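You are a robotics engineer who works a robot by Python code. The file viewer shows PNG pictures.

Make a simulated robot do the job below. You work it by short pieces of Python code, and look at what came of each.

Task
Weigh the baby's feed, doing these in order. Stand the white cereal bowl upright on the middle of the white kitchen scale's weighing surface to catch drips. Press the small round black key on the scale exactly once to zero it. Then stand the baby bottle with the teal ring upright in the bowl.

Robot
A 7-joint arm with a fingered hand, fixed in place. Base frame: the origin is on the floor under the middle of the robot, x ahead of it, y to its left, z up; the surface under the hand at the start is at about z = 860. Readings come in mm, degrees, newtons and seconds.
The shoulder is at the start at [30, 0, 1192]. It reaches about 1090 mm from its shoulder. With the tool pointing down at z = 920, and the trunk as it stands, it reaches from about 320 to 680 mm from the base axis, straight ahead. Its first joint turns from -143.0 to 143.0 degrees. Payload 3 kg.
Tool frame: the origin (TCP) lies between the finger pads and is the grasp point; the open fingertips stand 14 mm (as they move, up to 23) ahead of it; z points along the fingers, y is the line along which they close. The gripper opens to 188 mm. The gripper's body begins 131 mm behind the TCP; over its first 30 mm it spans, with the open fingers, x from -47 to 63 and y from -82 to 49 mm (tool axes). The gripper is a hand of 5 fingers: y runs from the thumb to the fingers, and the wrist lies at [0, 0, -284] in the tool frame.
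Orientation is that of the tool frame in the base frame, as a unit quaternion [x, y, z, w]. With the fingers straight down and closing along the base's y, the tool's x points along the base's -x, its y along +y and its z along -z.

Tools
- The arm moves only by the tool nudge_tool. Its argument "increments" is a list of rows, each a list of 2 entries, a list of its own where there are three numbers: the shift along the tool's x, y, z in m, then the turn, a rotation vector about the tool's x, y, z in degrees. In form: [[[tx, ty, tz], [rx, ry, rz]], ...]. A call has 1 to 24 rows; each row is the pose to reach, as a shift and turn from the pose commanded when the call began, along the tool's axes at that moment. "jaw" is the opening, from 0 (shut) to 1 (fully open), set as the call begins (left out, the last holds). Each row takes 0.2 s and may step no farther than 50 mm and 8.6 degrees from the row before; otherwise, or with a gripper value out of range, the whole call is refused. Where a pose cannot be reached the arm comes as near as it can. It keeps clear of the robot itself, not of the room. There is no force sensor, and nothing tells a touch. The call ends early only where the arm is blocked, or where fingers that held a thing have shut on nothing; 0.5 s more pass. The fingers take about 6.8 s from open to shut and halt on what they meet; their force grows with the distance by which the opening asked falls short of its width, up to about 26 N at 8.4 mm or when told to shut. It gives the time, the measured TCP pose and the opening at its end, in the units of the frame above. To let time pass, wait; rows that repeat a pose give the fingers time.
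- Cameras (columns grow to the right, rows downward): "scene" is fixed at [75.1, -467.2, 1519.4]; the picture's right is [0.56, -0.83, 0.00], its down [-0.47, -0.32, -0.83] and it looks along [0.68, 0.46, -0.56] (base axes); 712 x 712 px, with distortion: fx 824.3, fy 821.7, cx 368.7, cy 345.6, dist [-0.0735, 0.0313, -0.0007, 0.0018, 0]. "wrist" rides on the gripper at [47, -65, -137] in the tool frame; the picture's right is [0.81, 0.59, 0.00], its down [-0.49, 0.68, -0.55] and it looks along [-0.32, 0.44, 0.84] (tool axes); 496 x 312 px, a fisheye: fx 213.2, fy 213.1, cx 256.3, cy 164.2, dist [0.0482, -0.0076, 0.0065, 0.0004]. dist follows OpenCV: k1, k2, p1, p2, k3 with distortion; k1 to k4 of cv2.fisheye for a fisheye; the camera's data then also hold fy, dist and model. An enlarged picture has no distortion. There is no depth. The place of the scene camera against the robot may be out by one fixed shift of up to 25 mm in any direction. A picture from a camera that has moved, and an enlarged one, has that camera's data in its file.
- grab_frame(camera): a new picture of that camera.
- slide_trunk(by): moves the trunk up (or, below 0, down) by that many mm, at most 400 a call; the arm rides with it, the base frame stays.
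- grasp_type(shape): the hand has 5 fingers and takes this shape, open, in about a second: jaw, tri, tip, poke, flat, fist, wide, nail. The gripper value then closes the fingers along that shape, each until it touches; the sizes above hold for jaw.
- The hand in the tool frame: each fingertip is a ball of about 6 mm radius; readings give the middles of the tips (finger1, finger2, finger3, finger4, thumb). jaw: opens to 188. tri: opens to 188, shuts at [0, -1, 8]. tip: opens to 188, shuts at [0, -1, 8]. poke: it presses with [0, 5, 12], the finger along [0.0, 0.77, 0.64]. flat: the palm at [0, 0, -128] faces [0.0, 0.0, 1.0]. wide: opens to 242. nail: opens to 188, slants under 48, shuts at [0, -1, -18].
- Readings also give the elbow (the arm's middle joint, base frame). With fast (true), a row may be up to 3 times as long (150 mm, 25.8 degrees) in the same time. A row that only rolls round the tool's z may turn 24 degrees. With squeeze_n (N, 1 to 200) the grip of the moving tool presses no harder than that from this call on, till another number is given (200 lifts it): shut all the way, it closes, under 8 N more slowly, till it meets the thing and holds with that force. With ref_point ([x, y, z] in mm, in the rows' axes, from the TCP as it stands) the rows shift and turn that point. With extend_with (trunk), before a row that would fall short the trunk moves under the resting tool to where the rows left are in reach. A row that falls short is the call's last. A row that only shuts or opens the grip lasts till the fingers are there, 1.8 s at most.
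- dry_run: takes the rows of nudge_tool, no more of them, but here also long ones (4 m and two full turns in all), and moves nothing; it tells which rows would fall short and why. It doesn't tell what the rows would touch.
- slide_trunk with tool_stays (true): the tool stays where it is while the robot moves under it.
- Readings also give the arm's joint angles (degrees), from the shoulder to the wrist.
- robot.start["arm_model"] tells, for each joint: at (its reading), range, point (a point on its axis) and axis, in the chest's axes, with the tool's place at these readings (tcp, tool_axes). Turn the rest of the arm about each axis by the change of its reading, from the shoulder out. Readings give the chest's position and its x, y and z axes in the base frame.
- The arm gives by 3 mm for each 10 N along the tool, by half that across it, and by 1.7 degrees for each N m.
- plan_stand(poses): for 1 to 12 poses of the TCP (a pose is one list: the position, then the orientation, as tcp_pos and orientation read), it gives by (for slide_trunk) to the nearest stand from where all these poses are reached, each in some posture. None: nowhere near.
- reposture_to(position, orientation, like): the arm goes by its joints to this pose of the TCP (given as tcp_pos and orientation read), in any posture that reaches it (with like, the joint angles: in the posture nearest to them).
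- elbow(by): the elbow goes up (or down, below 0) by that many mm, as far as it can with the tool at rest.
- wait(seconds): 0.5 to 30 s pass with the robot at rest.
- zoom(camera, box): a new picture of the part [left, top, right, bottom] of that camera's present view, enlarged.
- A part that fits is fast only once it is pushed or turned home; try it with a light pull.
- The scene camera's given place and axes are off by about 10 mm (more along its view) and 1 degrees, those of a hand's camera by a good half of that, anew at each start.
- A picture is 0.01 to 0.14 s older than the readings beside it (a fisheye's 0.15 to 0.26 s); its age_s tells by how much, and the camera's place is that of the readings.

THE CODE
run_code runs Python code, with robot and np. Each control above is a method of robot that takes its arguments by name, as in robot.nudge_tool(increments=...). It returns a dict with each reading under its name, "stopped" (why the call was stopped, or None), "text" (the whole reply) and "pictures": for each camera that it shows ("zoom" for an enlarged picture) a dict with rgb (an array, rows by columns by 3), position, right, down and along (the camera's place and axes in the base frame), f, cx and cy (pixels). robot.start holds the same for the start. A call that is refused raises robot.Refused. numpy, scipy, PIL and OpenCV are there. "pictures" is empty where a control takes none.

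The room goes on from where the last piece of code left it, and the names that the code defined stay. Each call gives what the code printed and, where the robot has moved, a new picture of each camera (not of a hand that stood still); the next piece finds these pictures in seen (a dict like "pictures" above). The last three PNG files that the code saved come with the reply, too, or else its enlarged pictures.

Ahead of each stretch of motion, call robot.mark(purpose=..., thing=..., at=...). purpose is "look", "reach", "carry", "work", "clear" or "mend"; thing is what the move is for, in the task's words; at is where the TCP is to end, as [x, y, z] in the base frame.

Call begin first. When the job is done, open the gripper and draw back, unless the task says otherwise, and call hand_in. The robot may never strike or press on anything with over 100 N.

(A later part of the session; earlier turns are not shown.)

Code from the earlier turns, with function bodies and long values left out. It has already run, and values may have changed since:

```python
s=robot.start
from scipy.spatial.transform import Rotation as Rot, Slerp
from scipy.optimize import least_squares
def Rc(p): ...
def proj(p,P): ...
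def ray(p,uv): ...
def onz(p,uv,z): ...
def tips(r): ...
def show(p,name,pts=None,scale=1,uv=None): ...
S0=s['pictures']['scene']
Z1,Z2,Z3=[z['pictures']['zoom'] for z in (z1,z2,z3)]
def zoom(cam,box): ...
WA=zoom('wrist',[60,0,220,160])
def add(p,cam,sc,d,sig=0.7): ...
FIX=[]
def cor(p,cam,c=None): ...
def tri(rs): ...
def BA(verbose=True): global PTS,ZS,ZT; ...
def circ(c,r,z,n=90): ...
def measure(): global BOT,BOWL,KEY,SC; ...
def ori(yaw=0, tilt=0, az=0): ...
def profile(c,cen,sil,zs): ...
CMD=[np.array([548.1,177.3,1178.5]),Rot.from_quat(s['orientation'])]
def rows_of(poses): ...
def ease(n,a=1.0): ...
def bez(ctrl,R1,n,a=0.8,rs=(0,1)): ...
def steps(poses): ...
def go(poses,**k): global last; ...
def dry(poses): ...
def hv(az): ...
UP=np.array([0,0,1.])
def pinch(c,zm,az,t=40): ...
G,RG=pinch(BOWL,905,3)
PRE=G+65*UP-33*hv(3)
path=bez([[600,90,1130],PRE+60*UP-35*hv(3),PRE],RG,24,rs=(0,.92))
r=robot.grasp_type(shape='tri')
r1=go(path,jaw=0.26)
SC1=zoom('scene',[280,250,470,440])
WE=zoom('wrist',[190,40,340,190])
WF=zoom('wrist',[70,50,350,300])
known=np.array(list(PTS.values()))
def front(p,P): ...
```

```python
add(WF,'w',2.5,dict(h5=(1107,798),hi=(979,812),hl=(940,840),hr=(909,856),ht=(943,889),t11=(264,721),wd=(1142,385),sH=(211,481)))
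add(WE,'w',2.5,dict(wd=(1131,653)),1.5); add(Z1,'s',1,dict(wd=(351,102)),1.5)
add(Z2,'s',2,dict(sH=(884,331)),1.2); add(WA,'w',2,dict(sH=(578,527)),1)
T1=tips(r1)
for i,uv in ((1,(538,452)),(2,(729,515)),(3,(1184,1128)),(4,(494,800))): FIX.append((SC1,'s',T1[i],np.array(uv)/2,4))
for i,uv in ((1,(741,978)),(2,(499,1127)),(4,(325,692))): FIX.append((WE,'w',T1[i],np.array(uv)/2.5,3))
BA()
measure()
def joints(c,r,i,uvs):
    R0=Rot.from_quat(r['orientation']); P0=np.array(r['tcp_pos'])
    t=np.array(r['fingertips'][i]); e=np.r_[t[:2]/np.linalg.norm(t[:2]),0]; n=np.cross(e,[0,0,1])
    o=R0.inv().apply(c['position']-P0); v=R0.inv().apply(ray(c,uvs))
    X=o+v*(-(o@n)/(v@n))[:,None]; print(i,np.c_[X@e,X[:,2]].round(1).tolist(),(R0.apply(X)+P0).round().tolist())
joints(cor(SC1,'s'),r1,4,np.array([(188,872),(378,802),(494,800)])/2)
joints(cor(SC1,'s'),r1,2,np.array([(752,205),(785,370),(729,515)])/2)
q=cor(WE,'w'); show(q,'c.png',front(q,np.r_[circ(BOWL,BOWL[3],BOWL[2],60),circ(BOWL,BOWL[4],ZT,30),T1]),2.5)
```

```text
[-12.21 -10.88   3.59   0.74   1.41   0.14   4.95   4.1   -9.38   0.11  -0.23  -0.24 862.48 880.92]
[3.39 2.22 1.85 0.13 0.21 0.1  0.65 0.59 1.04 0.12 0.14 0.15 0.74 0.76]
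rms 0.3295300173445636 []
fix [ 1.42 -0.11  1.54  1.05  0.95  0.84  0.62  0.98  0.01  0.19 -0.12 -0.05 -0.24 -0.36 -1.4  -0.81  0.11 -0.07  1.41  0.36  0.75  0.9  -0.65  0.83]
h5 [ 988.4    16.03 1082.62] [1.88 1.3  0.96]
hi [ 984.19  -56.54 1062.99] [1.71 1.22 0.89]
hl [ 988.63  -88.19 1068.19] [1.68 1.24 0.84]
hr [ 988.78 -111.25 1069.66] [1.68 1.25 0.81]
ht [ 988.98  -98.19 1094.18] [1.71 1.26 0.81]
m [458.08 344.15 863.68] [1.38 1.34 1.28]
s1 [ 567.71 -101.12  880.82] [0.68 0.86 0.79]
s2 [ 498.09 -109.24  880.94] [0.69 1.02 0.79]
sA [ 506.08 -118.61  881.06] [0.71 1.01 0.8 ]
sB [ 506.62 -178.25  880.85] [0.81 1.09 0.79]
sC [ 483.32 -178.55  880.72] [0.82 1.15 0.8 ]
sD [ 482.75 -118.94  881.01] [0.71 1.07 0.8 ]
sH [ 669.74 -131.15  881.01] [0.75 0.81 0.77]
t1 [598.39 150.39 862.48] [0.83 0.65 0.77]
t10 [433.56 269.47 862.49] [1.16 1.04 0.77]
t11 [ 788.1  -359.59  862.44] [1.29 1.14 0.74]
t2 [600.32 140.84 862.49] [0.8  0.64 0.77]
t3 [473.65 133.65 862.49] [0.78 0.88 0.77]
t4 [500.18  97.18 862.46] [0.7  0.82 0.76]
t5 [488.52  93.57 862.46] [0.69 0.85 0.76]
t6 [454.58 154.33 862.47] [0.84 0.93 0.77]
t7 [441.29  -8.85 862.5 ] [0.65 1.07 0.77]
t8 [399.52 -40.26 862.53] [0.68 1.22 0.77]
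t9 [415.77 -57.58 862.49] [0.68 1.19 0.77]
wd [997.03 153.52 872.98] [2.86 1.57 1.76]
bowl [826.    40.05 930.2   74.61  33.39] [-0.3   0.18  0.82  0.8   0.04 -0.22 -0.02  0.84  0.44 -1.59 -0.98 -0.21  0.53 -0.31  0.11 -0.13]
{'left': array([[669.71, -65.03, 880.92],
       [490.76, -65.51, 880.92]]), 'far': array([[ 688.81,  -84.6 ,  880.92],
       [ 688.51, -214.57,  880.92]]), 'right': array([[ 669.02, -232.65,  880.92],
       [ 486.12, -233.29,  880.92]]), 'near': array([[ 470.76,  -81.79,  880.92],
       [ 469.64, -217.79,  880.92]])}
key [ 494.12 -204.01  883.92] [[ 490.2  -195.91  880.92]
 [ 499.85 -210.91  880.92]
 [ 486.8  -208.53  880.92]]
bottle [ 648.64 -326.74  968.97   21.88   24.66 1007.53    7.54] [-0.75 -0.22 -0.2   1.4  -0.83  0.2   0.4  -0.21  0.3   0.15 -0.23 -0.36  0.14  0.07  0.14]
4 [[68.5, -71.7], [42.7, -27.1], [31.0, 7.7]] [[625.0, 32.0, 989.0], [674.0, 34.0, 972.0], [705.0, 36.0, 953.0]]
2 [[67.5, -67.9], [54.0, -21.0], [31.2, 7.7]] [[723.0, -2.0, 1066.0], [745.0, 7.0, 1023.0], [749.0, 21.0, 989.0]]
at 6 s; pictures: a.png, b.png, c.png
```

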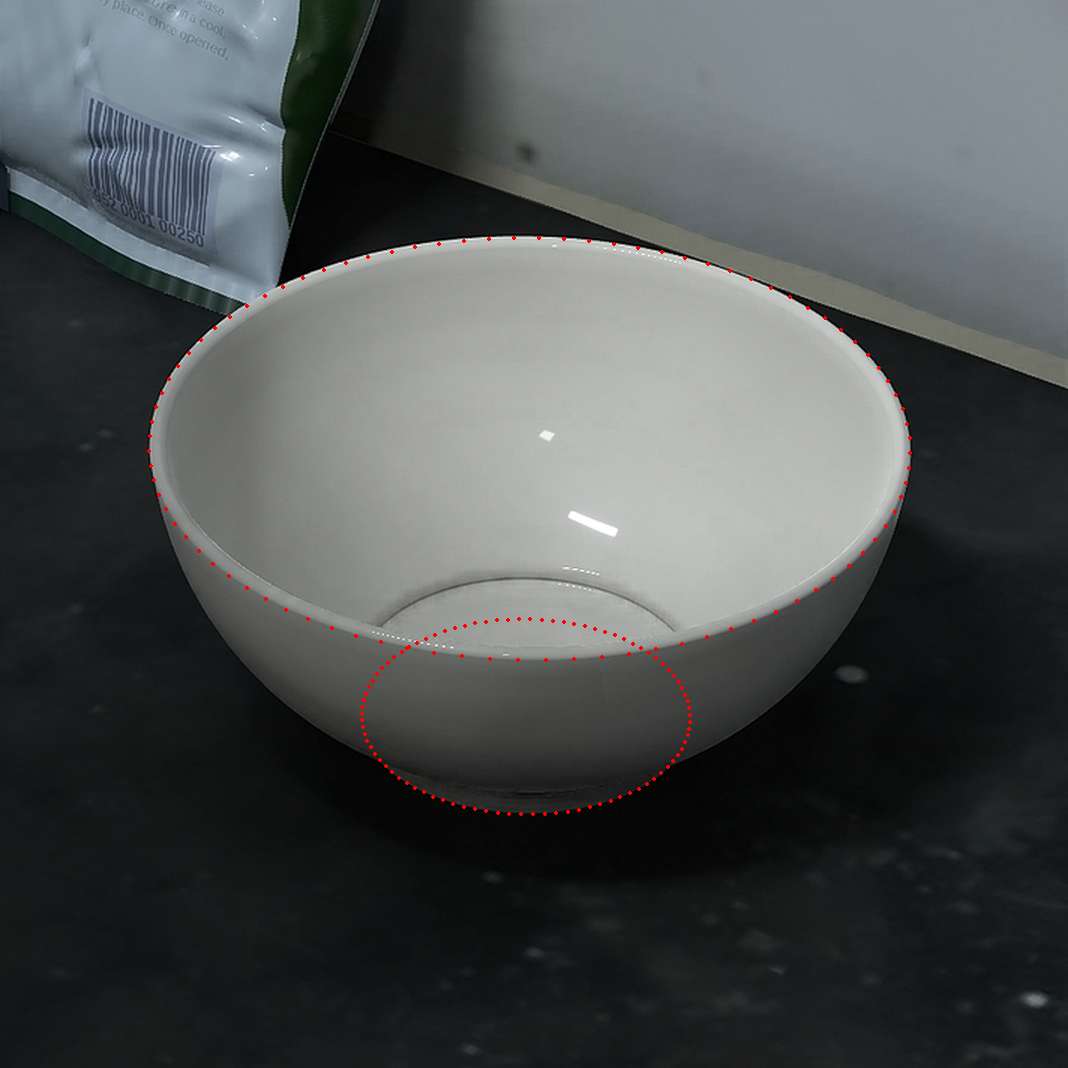

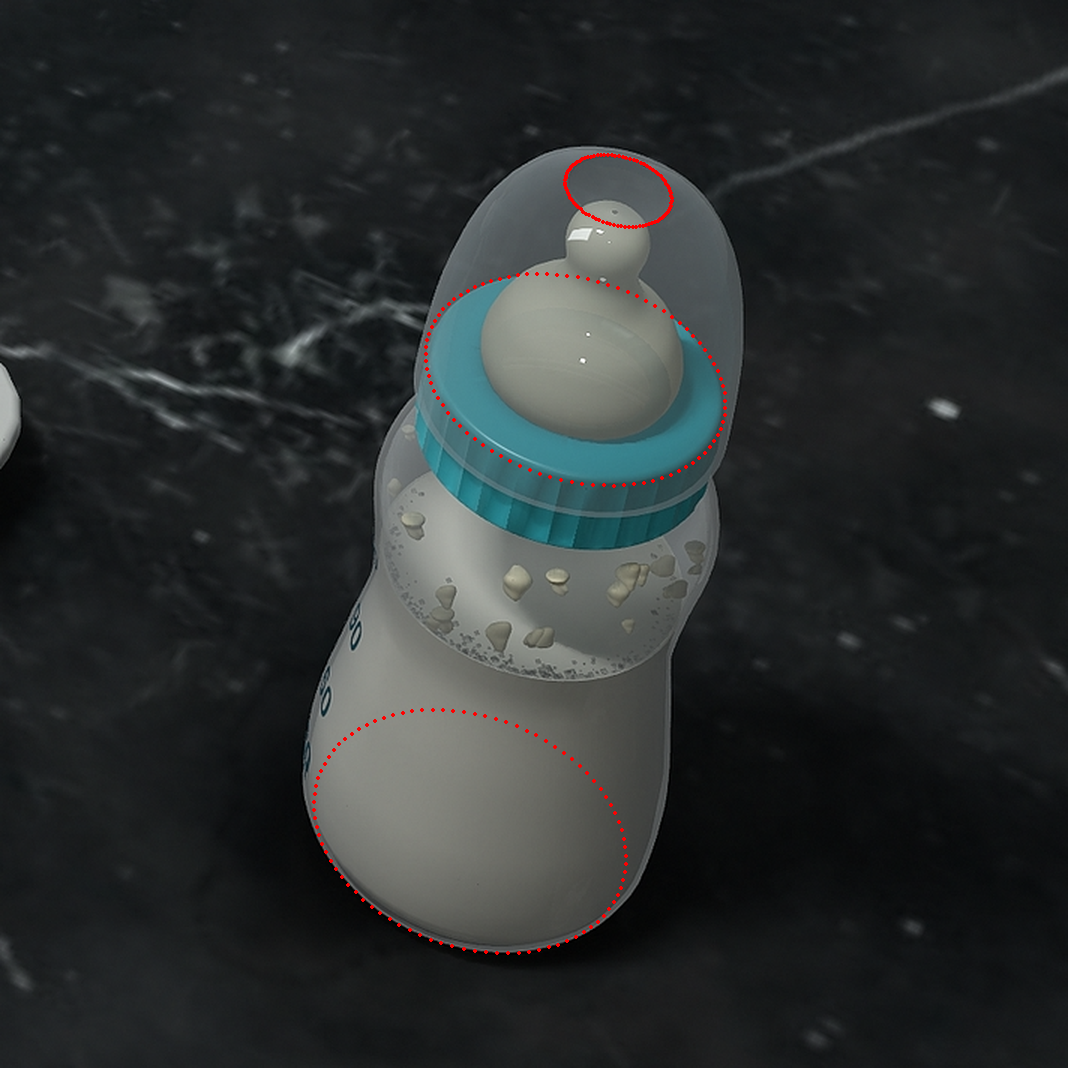

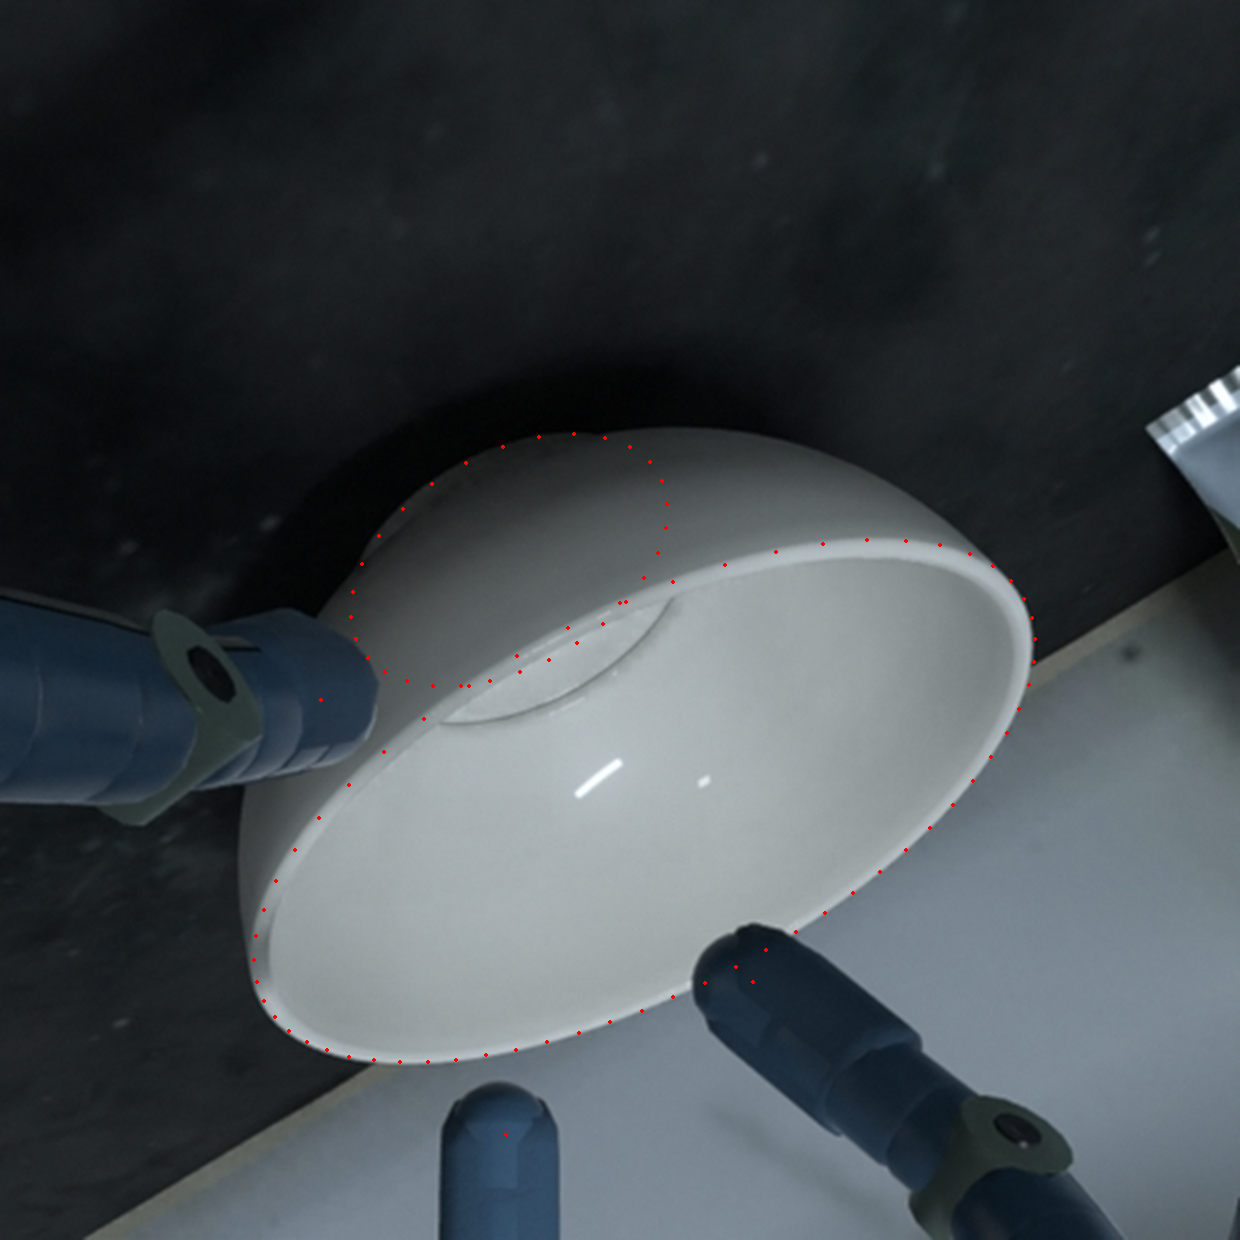

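```python
G,RG=pinch(BOWL,906.0,3,44); G=G-0.5*hv(3)
robot.mark(purpose='reach',thing='white cereal bowl',at=G.round().tolist())
p=bez([G],RG,8); print(steps(p))
go(p)
r2=go([tuple(CMD)]*2,jaw=0.0)
print(tips(r2))
A=zoom('scene',[300,260,480,440]); B=zoom('wrist',[170,50,370,250])
show(cor(A,'s'),'a.png',np.r_[circ(BOWL,BOWL[3],BOWL[2],60),tips(r2)],1.5)
show(cor(B,'w'),'b.png',np.r_[circ(BOWL,BOWL[3],BOWL[2],60),tips(r2)],2)
```

```text
(np.float64(12.182041749223714), np.float64(0.6875000000000033))
t: 8.5
tcp_pos: [751.0, 35.5, 913.3]
orientation: [0.639, 0.672, 0.27, 0.26]
opening: 49.1
shape: tri
fingertips: [[136.9, -44.9, -16.7], [18.1, 25.0, 7.0], [-18.3, 25.4, 6.5], [-138.2, -44.8, -18.4], [-0.5, -30.8, 7.9]]
joint angles: [-23.1, 26.6, 17.2, 17.7, -18.9, -5.3, 4.3]
elbow: [427.2, 22.5, 1317.4]
joints allow a turn about the tool's z of: [170.0, -270.0]
trunk travel left (down, up): [-300.0, 190.0]
chest position: [0.4, -1.1, 1277.7]
chest axes: [[1.0, 0.0, 0.0001], [0.0, 1.0, 0.0], [-0.0001, 0.0, 1.0]]
cmd [753.06  36.23 913.17] err [-2.06 -0.73  0.13] [-0.02 -0.33 -0.02]
t: 11.0
tcp_pos: [751.6, 36.7, 914.1]
orientation: [0.639, 0.672, 0.27, 0.26]
opening: 12.8
shape: tri
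fingertips: [[113.4, -37.4, 2.1], [6.4, 8.9, 6.1], [-5.7, 8.8, 5.3], [-116.5, -37.8, -2.3], [0.2, -1.6, 3.2]]
joint angles: [-23.1, 26.6, 17.2, 17.7, -18.9, -5.3, 4.2]
elbow: [426.2, 25.8, 1317.6]
joints allow a turn about the tool's z of: [170.0, -270.0]
trunk travel left (down, up): [-300.0, 190.0]
chest position: [0.4, -1.1, 1277.7]
chest axes: [[1.0, 0.0, 0.0001], [0.0, 1.0, 0.0], [-0.0001, 0.0, 1.0]]
cmd [753.06  36.23 913.17] err [-1.46  0.47  0.93] [-0.02 -0.33 -0.02]
[[720.7  148.61 886.1 ]
 [761.92  43.62 915.87]
 [761.88  31.5  916.43]
 [728.51 -81.17 890.  ]
 [752.66  36.94 910.69]]
at 11 s; pictures: scene, wrist, a.png, b.png
```

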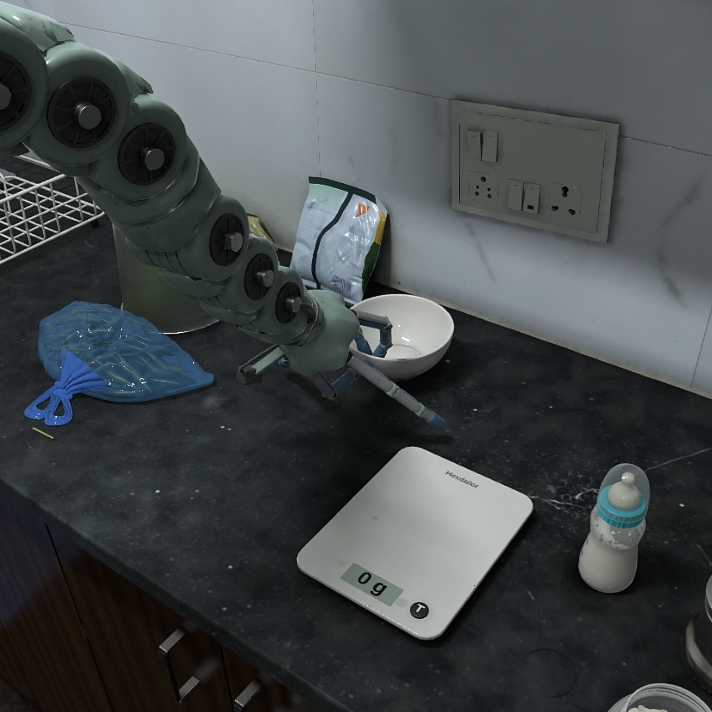

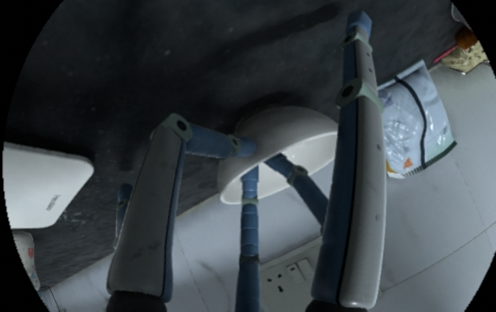

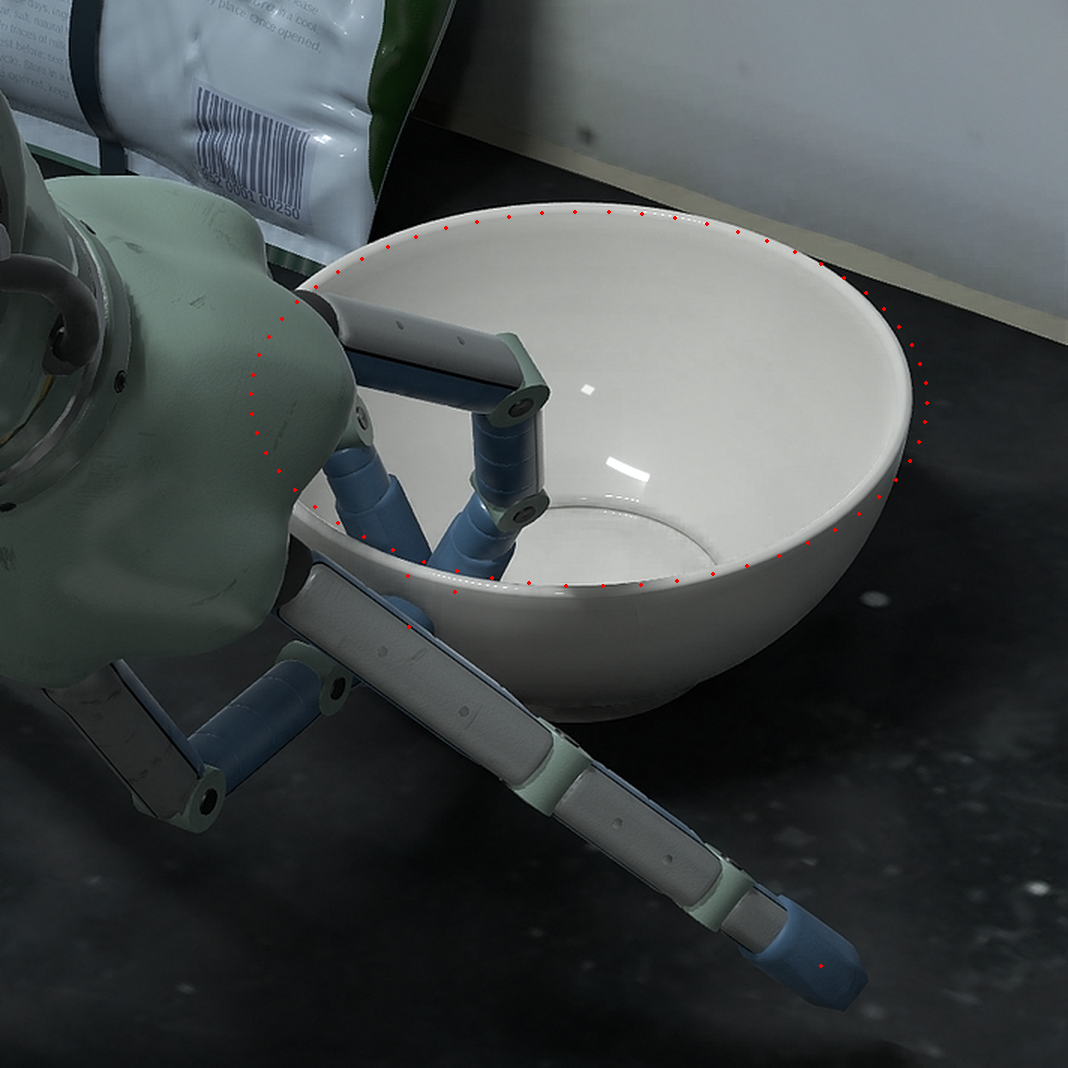

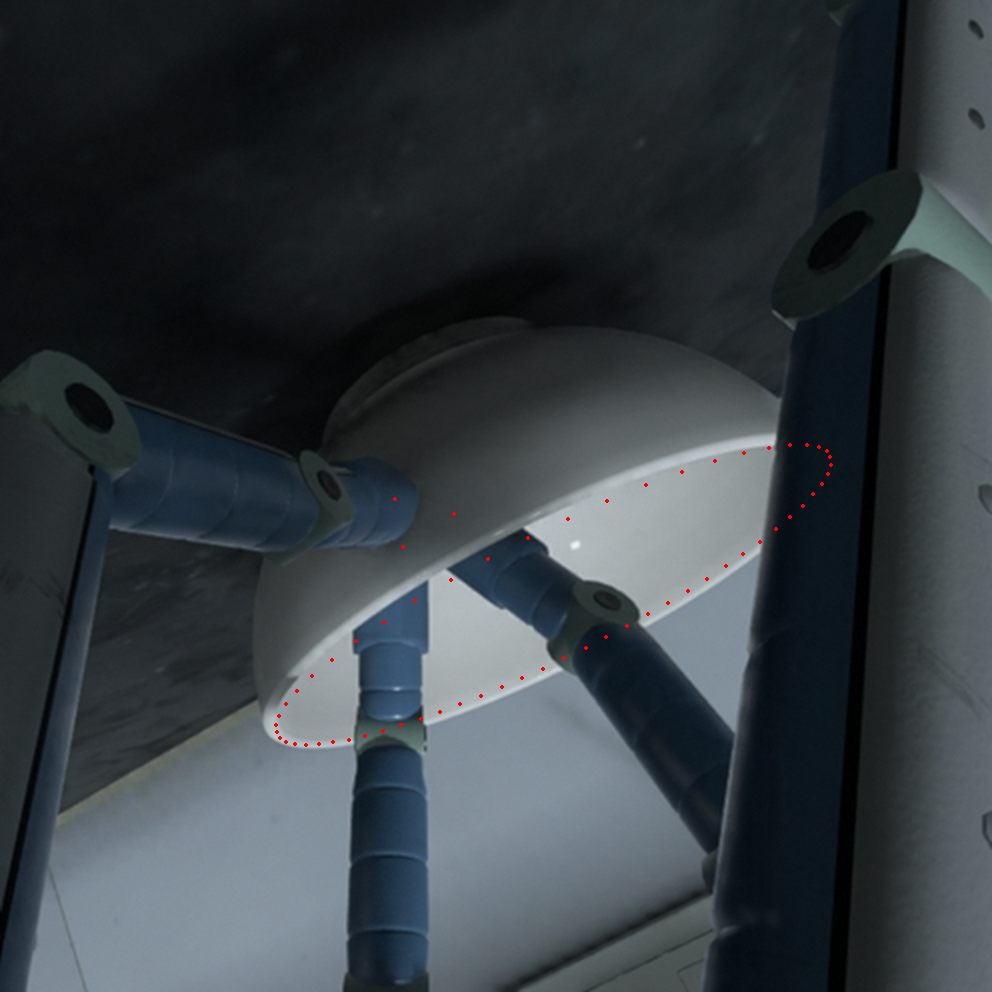

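```python
TGT=np.array([587,-149.3])
Q,RQ=pinch(TGT,924.4,-35,44)
robot.mark(purpose='carry',thing='white cereal bowl',at=Q.round().tolist())
p=bez([G+35*UP,G+50*UP+np.array([-18,-8,0])],RG,8)
r3=go(p)
print(tips(r3))
A=zoom('scene',[280,220,480,420]); B=zoom('wrist',[170,50,370,250])
d=np.array(r3['tcp_pos'])-r2['tcp_pos']
show(cor(A,'s'),'a.png',np.r_[circ(BOWL,BOWL[3],BOWL[2],60)+d,tips(r3)],1.5)
show(cor(B,'w'),'b.png',np.r_[circ(BOWL,BOWL[3],BOWL[2],60)+d,tips(r3)],2)
```

```text
t: 13.3
tcp_pos: [734.1, 28.8, 963.4]
orientation: [0.638, 0.672, 0.271, 0.259]
opening: 11.8
shape: tri
fingertips: [[115.6, -37.0, -0.6], [6.4, 8.9, 6.1], [-5.3, 8.8, 6.7], [-102.2, -33.0, 4.7], [0.1, -1.7, 2.9]]
joint angles: [-30.7, 22.7, 27.1, 19.0, -14.4, -4.2, -15.7]
elbow: [402.9, 3.0, 1361.4]
joints allow a turn about the tool's z of: [180.0, -200.0]
trunk travel left (down, up): [-300.0, 190.0]
chest position: [0.6, -1.0, 1277.7]
chest axes: [[1.0, 0.0, -0.0001], [0.0, 1.0, 0.0], [0.0001, 0.0, 1.0]]
cmd [735.06  28.23 963.17] err [-0.96  0.57  0.23] [-0.05 -0.15 -0.03]
[[701.24 142.82 937.84]
 [744.4   35.74 965.19]
 [745.34  24.07 964.72]
 [718.89 -74.37 937.31]
 [734.89  28.93 960.13]]
at 13 s; pictures: scene, wrist, a.png, b.png
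```

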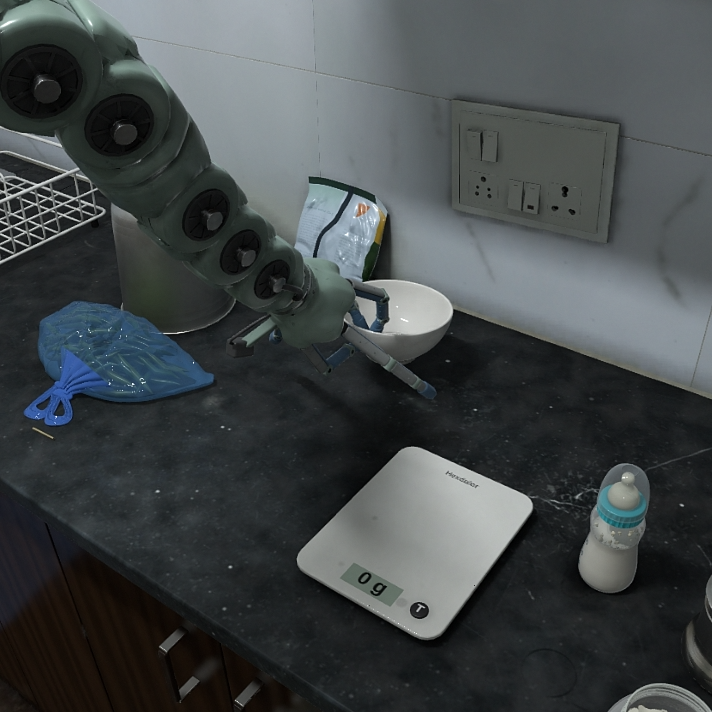

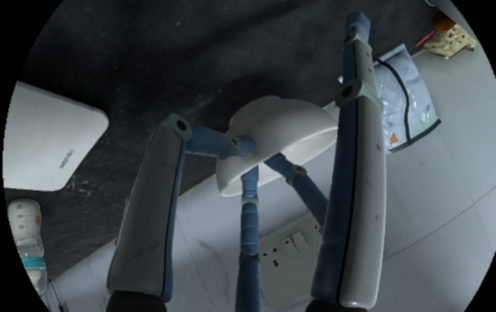

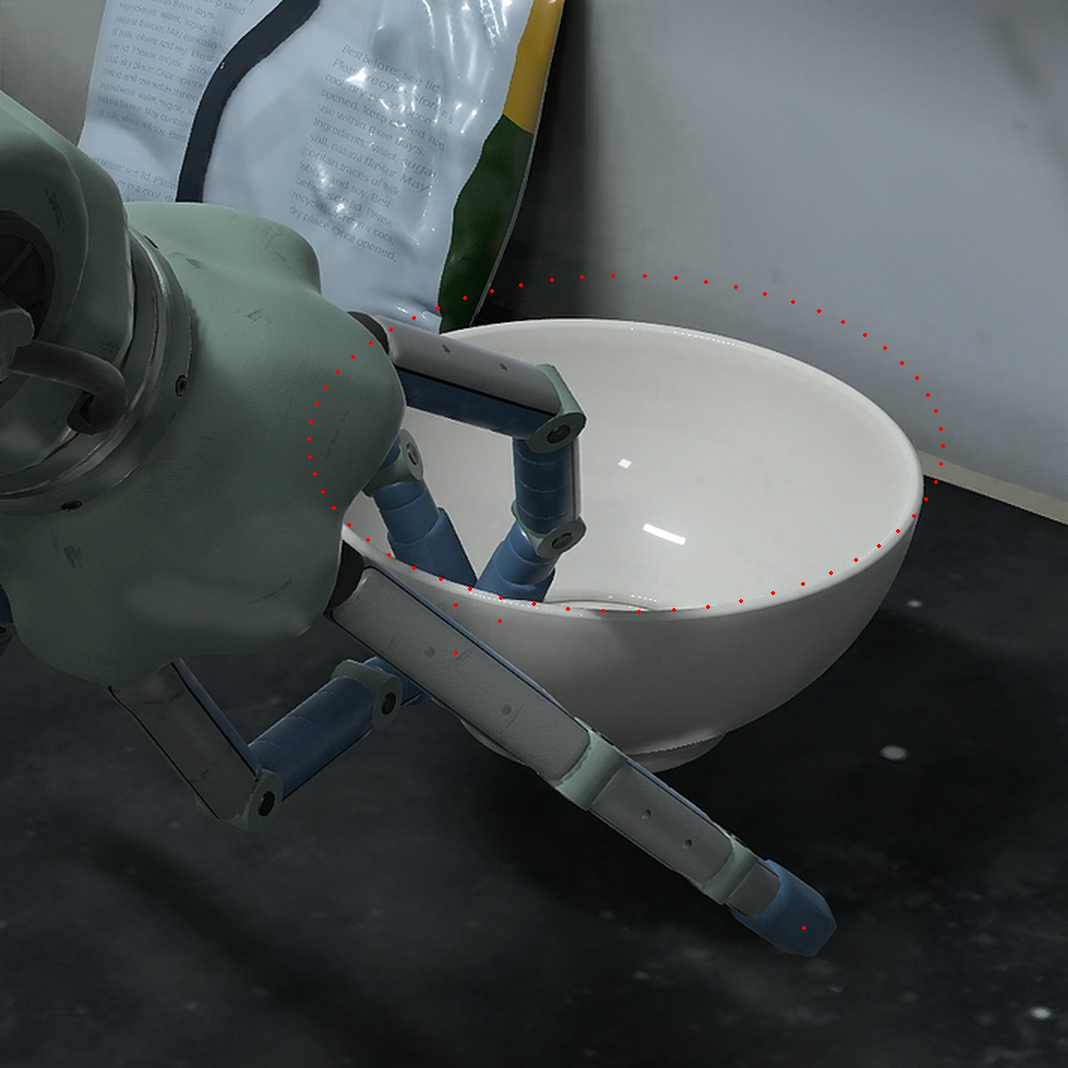

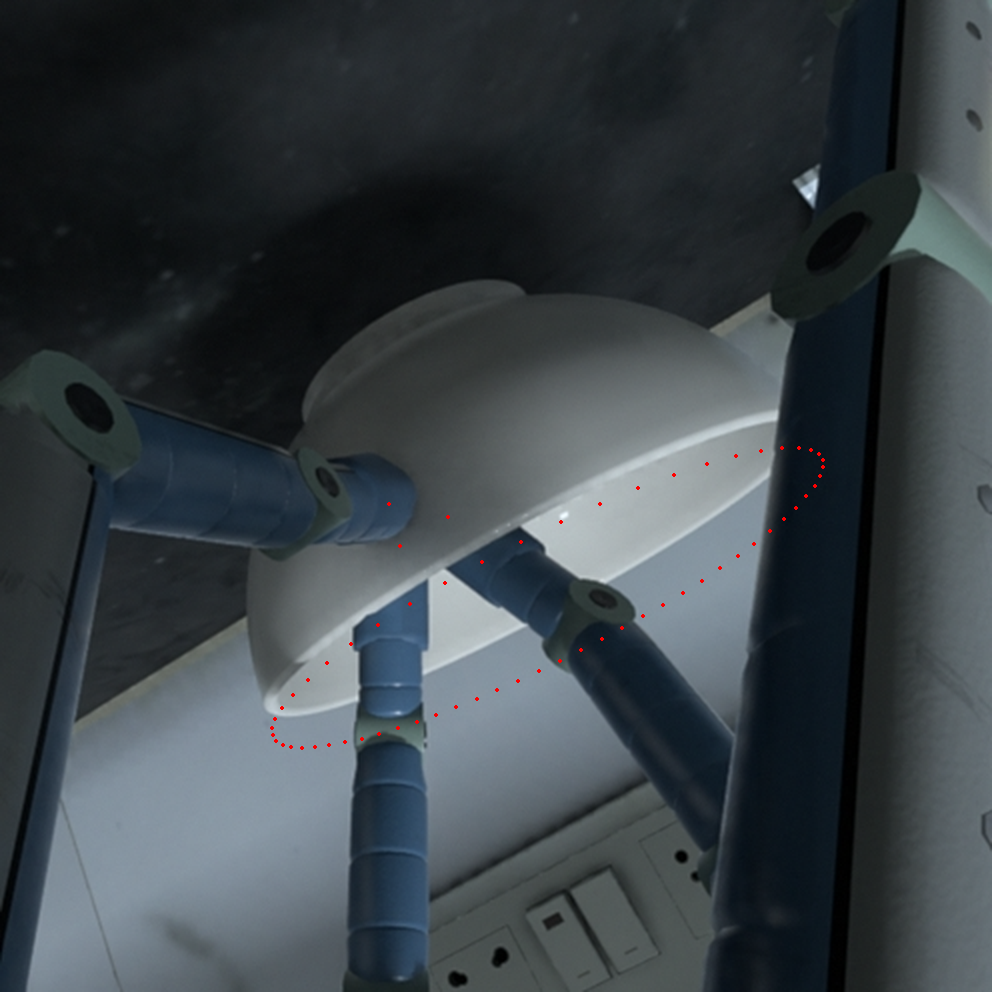

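```python
def fitrim(views,x0,r=74.6):
    def f(x):
        n=np.array([x[3],x[4],1.]);n/=np.linalg.norm(n);res=[]
        e1=np.cross([0,1,0],n);e1/=np.linalg.norm(e1);e2=np.cross(n,e1);a=np.linspace(0,2*np.pi,3000)
        C=x[:3]+(r-2.2)*(np.outer(np.cos(a),e1)+np.outer(np.sin(a),e2))
        for c,uv in views:
            for v in ray(c,uv):
                D=C-c['position']; res.append(np.linalg.norm(D-np.outer(D@v,v),axis=1).min()-2.2)
        return np.array(res)
    def g(x):
        n=np.array([x[3],x[4],1.]);n/=np.linalg.norm(n);res=[]
        for c,uv in views:
            v=ray(c,uv);t=((x[:3]-c['position'])@n)/(v@n);X=c['position']+v*t[:,None]
            D=X-x[:3];rr=np.linalg.norm(D,axis=1);T=np.cross(n,D/rr[:,None]);N=np.cross(T,v);N/=np.linalg.norm(N,axis=1)[:,None]
            res+=list((rr-(r-2.2))*np.abs((N*D).sum(1)/rr)-2.2)
        return np.array(res)
    sol=least_squares(g,x0,x_scale=[1,1,1,.01,.01]);x=sol.x;n=np.array([x[3],x[4],1.]);n/=np.linalg.norm(n)
    print('rim centre',x[:3],'normal',n*57.3,'res',sol.fun);return x[:3],n
c0,n0=fitrim([(cor(Z1,'s'),[(100,298),(607,300),(350,157),(165,203),(500,186),(570,228)]),(cor(WE,'w'),np.array([(1032,645),(400,1064),(600,1023),(850,893),(980,775),(270,1015)])/2.5)],[826,40,930,0,0])
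c3,n3=fitrim([(cor(A,'s'),np.array([(470,325),(580,318),(720,334),(830,376),(900,432),(923,490)])/1.5),(cor(B,'w'),np.array([(265,705),(285,716),(340,706),(450,665),(520,630),(630,567),(765,475)])/2)],[805,33,972,0.1,0])
R3=Rot.from_quat(r3['orientation']);P3=np.array(r3['tcp_pos'])
H=c0[2]-ZT; foot_t=R3.inv().apply(c3-H*n3-P3); n_t=R3.inv().apply(n3); print(H,foot_t,n_t)
TGT=np.array([589,-149.2,ZS])
for az,t in ((-35,49),(-45,49),(-50,49),(-40,47)):
    RQ=ori(az-90,t,az); Q=TGT-RQ.apply(foot_t); print(az,t,Q,RQ.apply(n_t)*57.3)
    p=bez([CMD[0]+[-60,-30,15],Q+[20,10,60],Q+14*UP],RQ,18)
    dry(p+[(Q,RQ),(Q+60*UP-25*hv(az),ori(az-90,35,az))])
```

```text
rim centre [826.06  39.56 929.76] normal [ 0.75 -0.33 57.29] res [ 0.14 -0.17  0.34 -0.27  0.06  0.18 -0.14  0.24 -0.43 -0.26  0.3   0.03]
rim centre [808.78  36.66 970.33] normal [ 6.53  0.1  56.93] res [ 0.78  0.6   0.78  0.01 -0.47  0.    1.58 -0.37 -0.85  0.49  0.4  -0.47 -1.71]
67.27779813586426 [ 4.45  6.74 89.86] [-0.01  0.77 -0.63]
-35 49 [ 527.27 -111.41  934.79] [ 1.1  -1.21 57.28]
every row is in reach
fingertips at the last pose, as now bent (base frame): [[548.0, 15.0, 974.0], [518.0, -97.0, 994.0], [512.0, -106.0, 994.0], [428.0, -166.0, 972.0], [507.0, -97.0, 991.0]]
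-45 49 [ 534.77 -101.27  934.79] [ 0.87 -1.38 57.28]
every row is in reach
fingertips at the last pose, as now bent (base frame): [[577.0, 20.0, 974.0], [528.0, -86.0, 994.0], [520.0, -94.0, 994.0], [428.0, -138.0, 972.0], [517.0, -83.0, 991.0]]
-50 49 [539.15 -96.72 934.79] [ 0.75 -1.45 57.28]
every row is in reach
fingertips at the last pose, as now bent (base frame): [[592.0, 20.0, 974.0], [534.0, -81.0, 994.0], [526.0, -88.0, 994.0], [429.0, -124.0, 972.0], [523.0, -77.0, 991.0]]
-40 47 [ 532.27 -107.41  937.27] [ 2.52 -2.58 57.19]
every row is in reach
fingertips at the last pose, as now bent (base frame): [[564.0, 17.0, 976.0], [525.0, -93.0, 997.0], [517.0, -101.0, 997.0], [429.0, -153.0, 974.0], [513.0, -91.0, 994.0]]
at 13 s; pictures: scene, wrist
```

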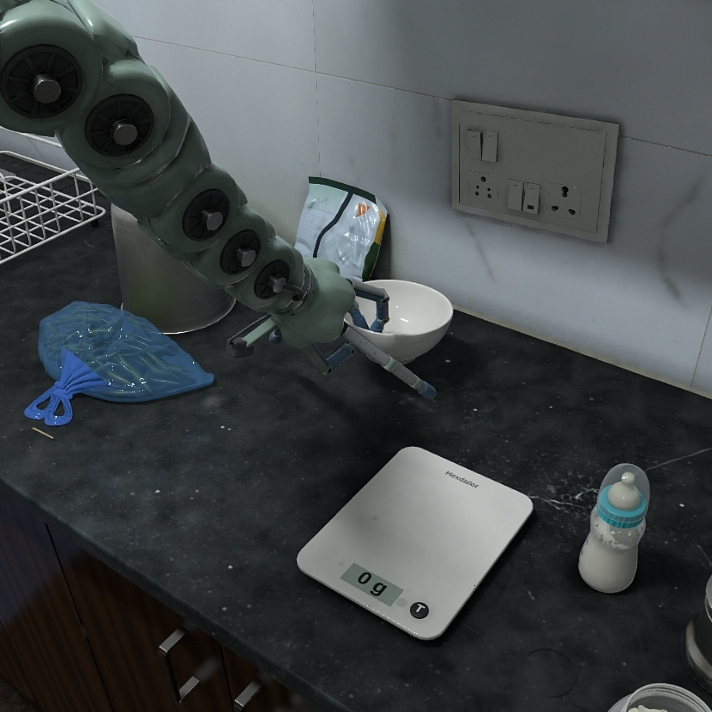

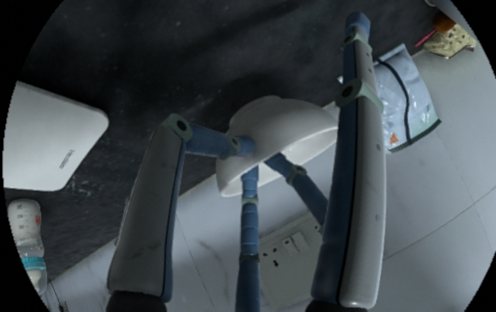

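```python
az=-42; RQ=ori(az-90,49.5,az); Q=TGT-RQ.apply(foot_t)
robot.mark(purpose='carry',thing='white cereal bowl',at=Q.round().tolist())
p=bez([CMD[0]+[-60,-30,15],Q+[20,10,55],Q+14*UP],RQ,20); print(steps(p))
r4=go(p); print(tips(r4))
def bowl_in_hand(r):
    R=Rot.from_quat(r['orientation']);P=np.array(r['tcp_pos']);n=R.apply(n_t);f=P+R.apply(foot_t)
    e1=np.cross([0,1,0],n);e1/=np.linalg.norm(e1);e2=np.cross(n,e1);a=np.linspace(0,2*np.pi,60);U=np.outer(np.cos(a),e1)+np.outer(np.sin(a),e2)
    return np.r_[f+H*n+74.6*U,(f+33.4*U)[::2]]
A=zoom('scene',[280,390,550,660]); B=zoom('wrist',[170,50,370,250])
show(cor(A,'s'),'a.png',np.r_[bowl_in_hand(r4),tips(r4)],1.5)
show(cor(B,'w'),'b.png',bowl_in_hand(r4),2)
```

```text
(np.float64(20.968345688087883), np.float64(3.1631636259475306))
t: 17.8
tcp_pos: [533.4, -103.5, 948.3]
orientation: [0.83, 0.368, 0.171, 0.383]
opening: 11.4
shape: tri
fingertips: [[115.6, -37.0, -0.6], [5.9, 7.5, 5.9], [-4.9, 6.3, 5.6], [-102.2, -33.0, 4.7], [0.3, -2.9, 4.7]]
joint angles: [-20.8, 20.1, 27.4, 32.5, 24.5, -25.9, -17.2]
elbow: [355.2, -22.8, 1345.0]
joints allow a turn about the tool's z of: [200.0, -210.0]
trunk travel left (down, up): [-300.0, 190.0]
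chest position: [1.4, 1.3, 1275.0]
chest axes: [[1.0, 0.0, -0.0001], [0.0, 1.0, 0.0], [0.0001, 0.0, 1.0]]
cmd [ 531.99 -103.86  948.15] err [1.41 0.36 0.15] [-0.09 -0.02  0.17]
[[ 592.85   -1.33  920.74]
 [ 544.29 -105.4   950.2 ]
 [ 536.3  -112.74  949.46]
 [ 451.67 -167.31  919.92]
 [ 534.87 -104.41  943.05]]
at 18 s; pictures: scene, wrist, a.png, b.png
```

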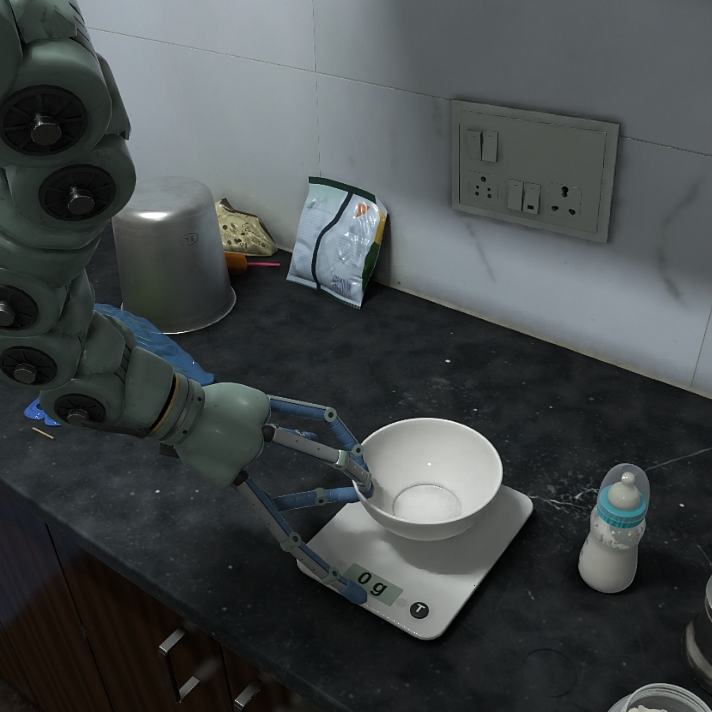

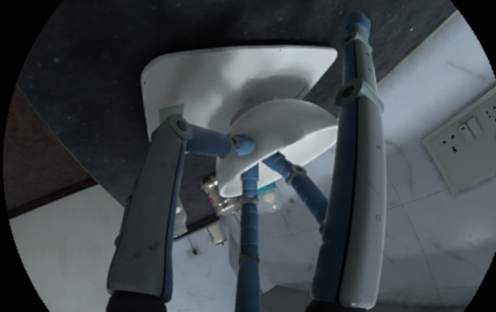

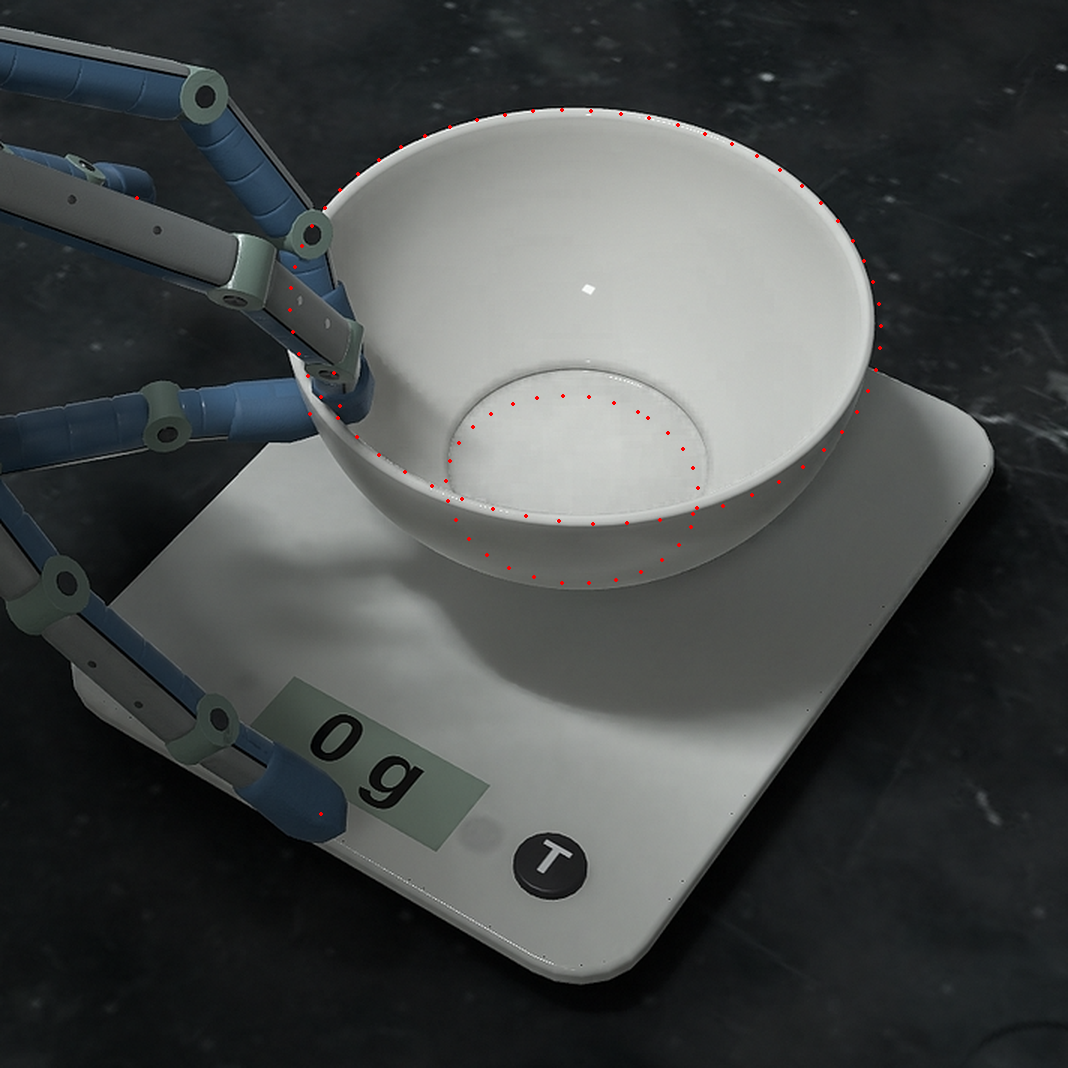

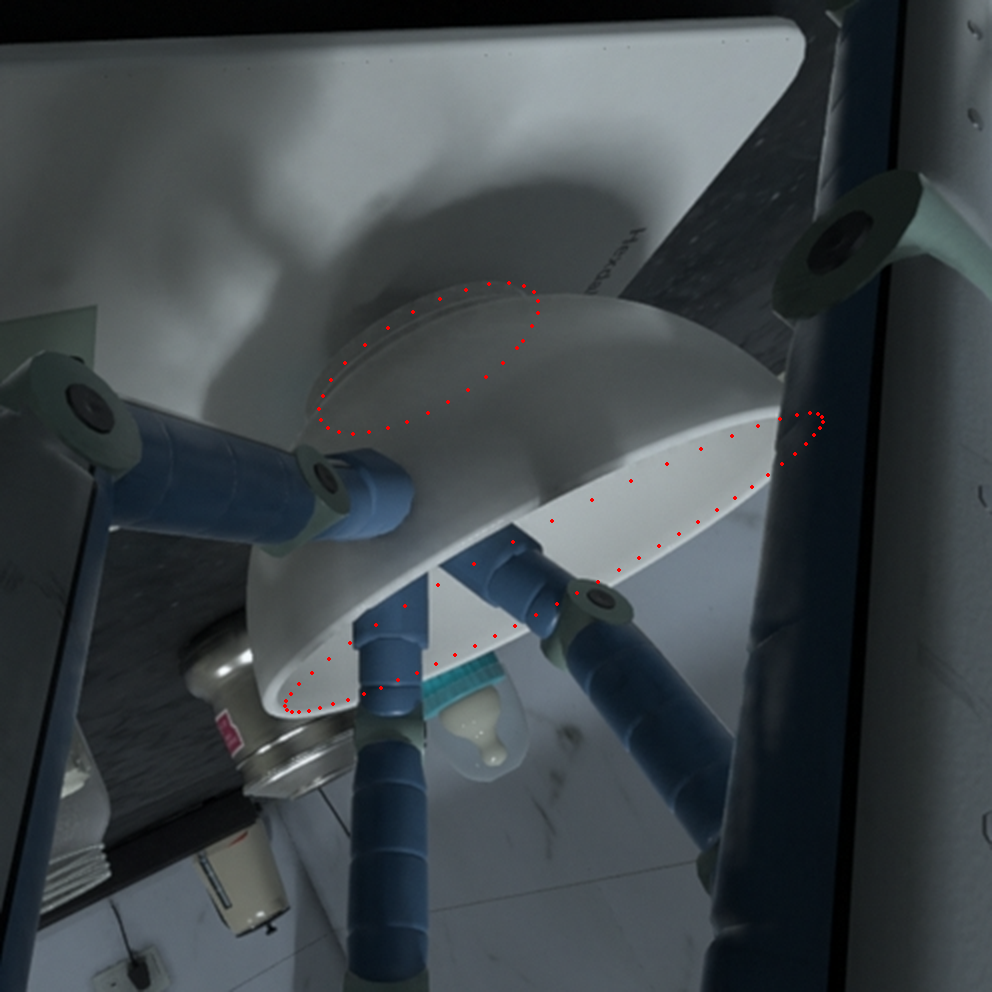

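```python
WG=B
r5=go(bez([Q-0.5*UP],RQ,6))
A=zoom('scene',[280,390,550,660]); B=zoom('wrist',[170,50,370,250])
show(cor(A,'s'),'a.png',circ(TGT,74.6,ZS+H,60),1.5)
show(cor(B,'w'),'b.png',np.r_[circ(TGT,74.6,ZS+H,60),circ(TGT,33.4,ZS,30)],2)
```

```text
t: 19.5
tcp_pos: [533.9, -104.9, 933.1]
orientation: [0.83, 0.368, 0.171, 0.383]
opening: 11.3
shape: tri
fingertips: [[115.6, -37.0, -0.6], [4.6, 6.1, 6.2], [-4.9, 6.3, 5.6], [-102.2, -33.0, 4.7], [0.3, -2.9, 4.7]]
joint angles: [-22.6, 21.1, 27.9, 31.9, 23.4, -25.6, -15.5]
elbow: [358.4, -12.9, 1332.5]
joints allow a turn about the tool's z of: [190.0, -200.0]
trunk travel left (down, up): [-300.0, 190.0]
chest position: [1.4, 1.2, 1275.0]
chest axes: [[1.0, 0.0, -0.0001], [0.0, 1.0, 0.0001], [0.0001, -0.0001, 1.0]]
cmd [ 531.99 -103.86  933.65] err [ 1.91 -1.04 -0.55] [-0.09 -0.02  0.17]
at 19 s; pictures: scene, wrist, a.png, b.png
```

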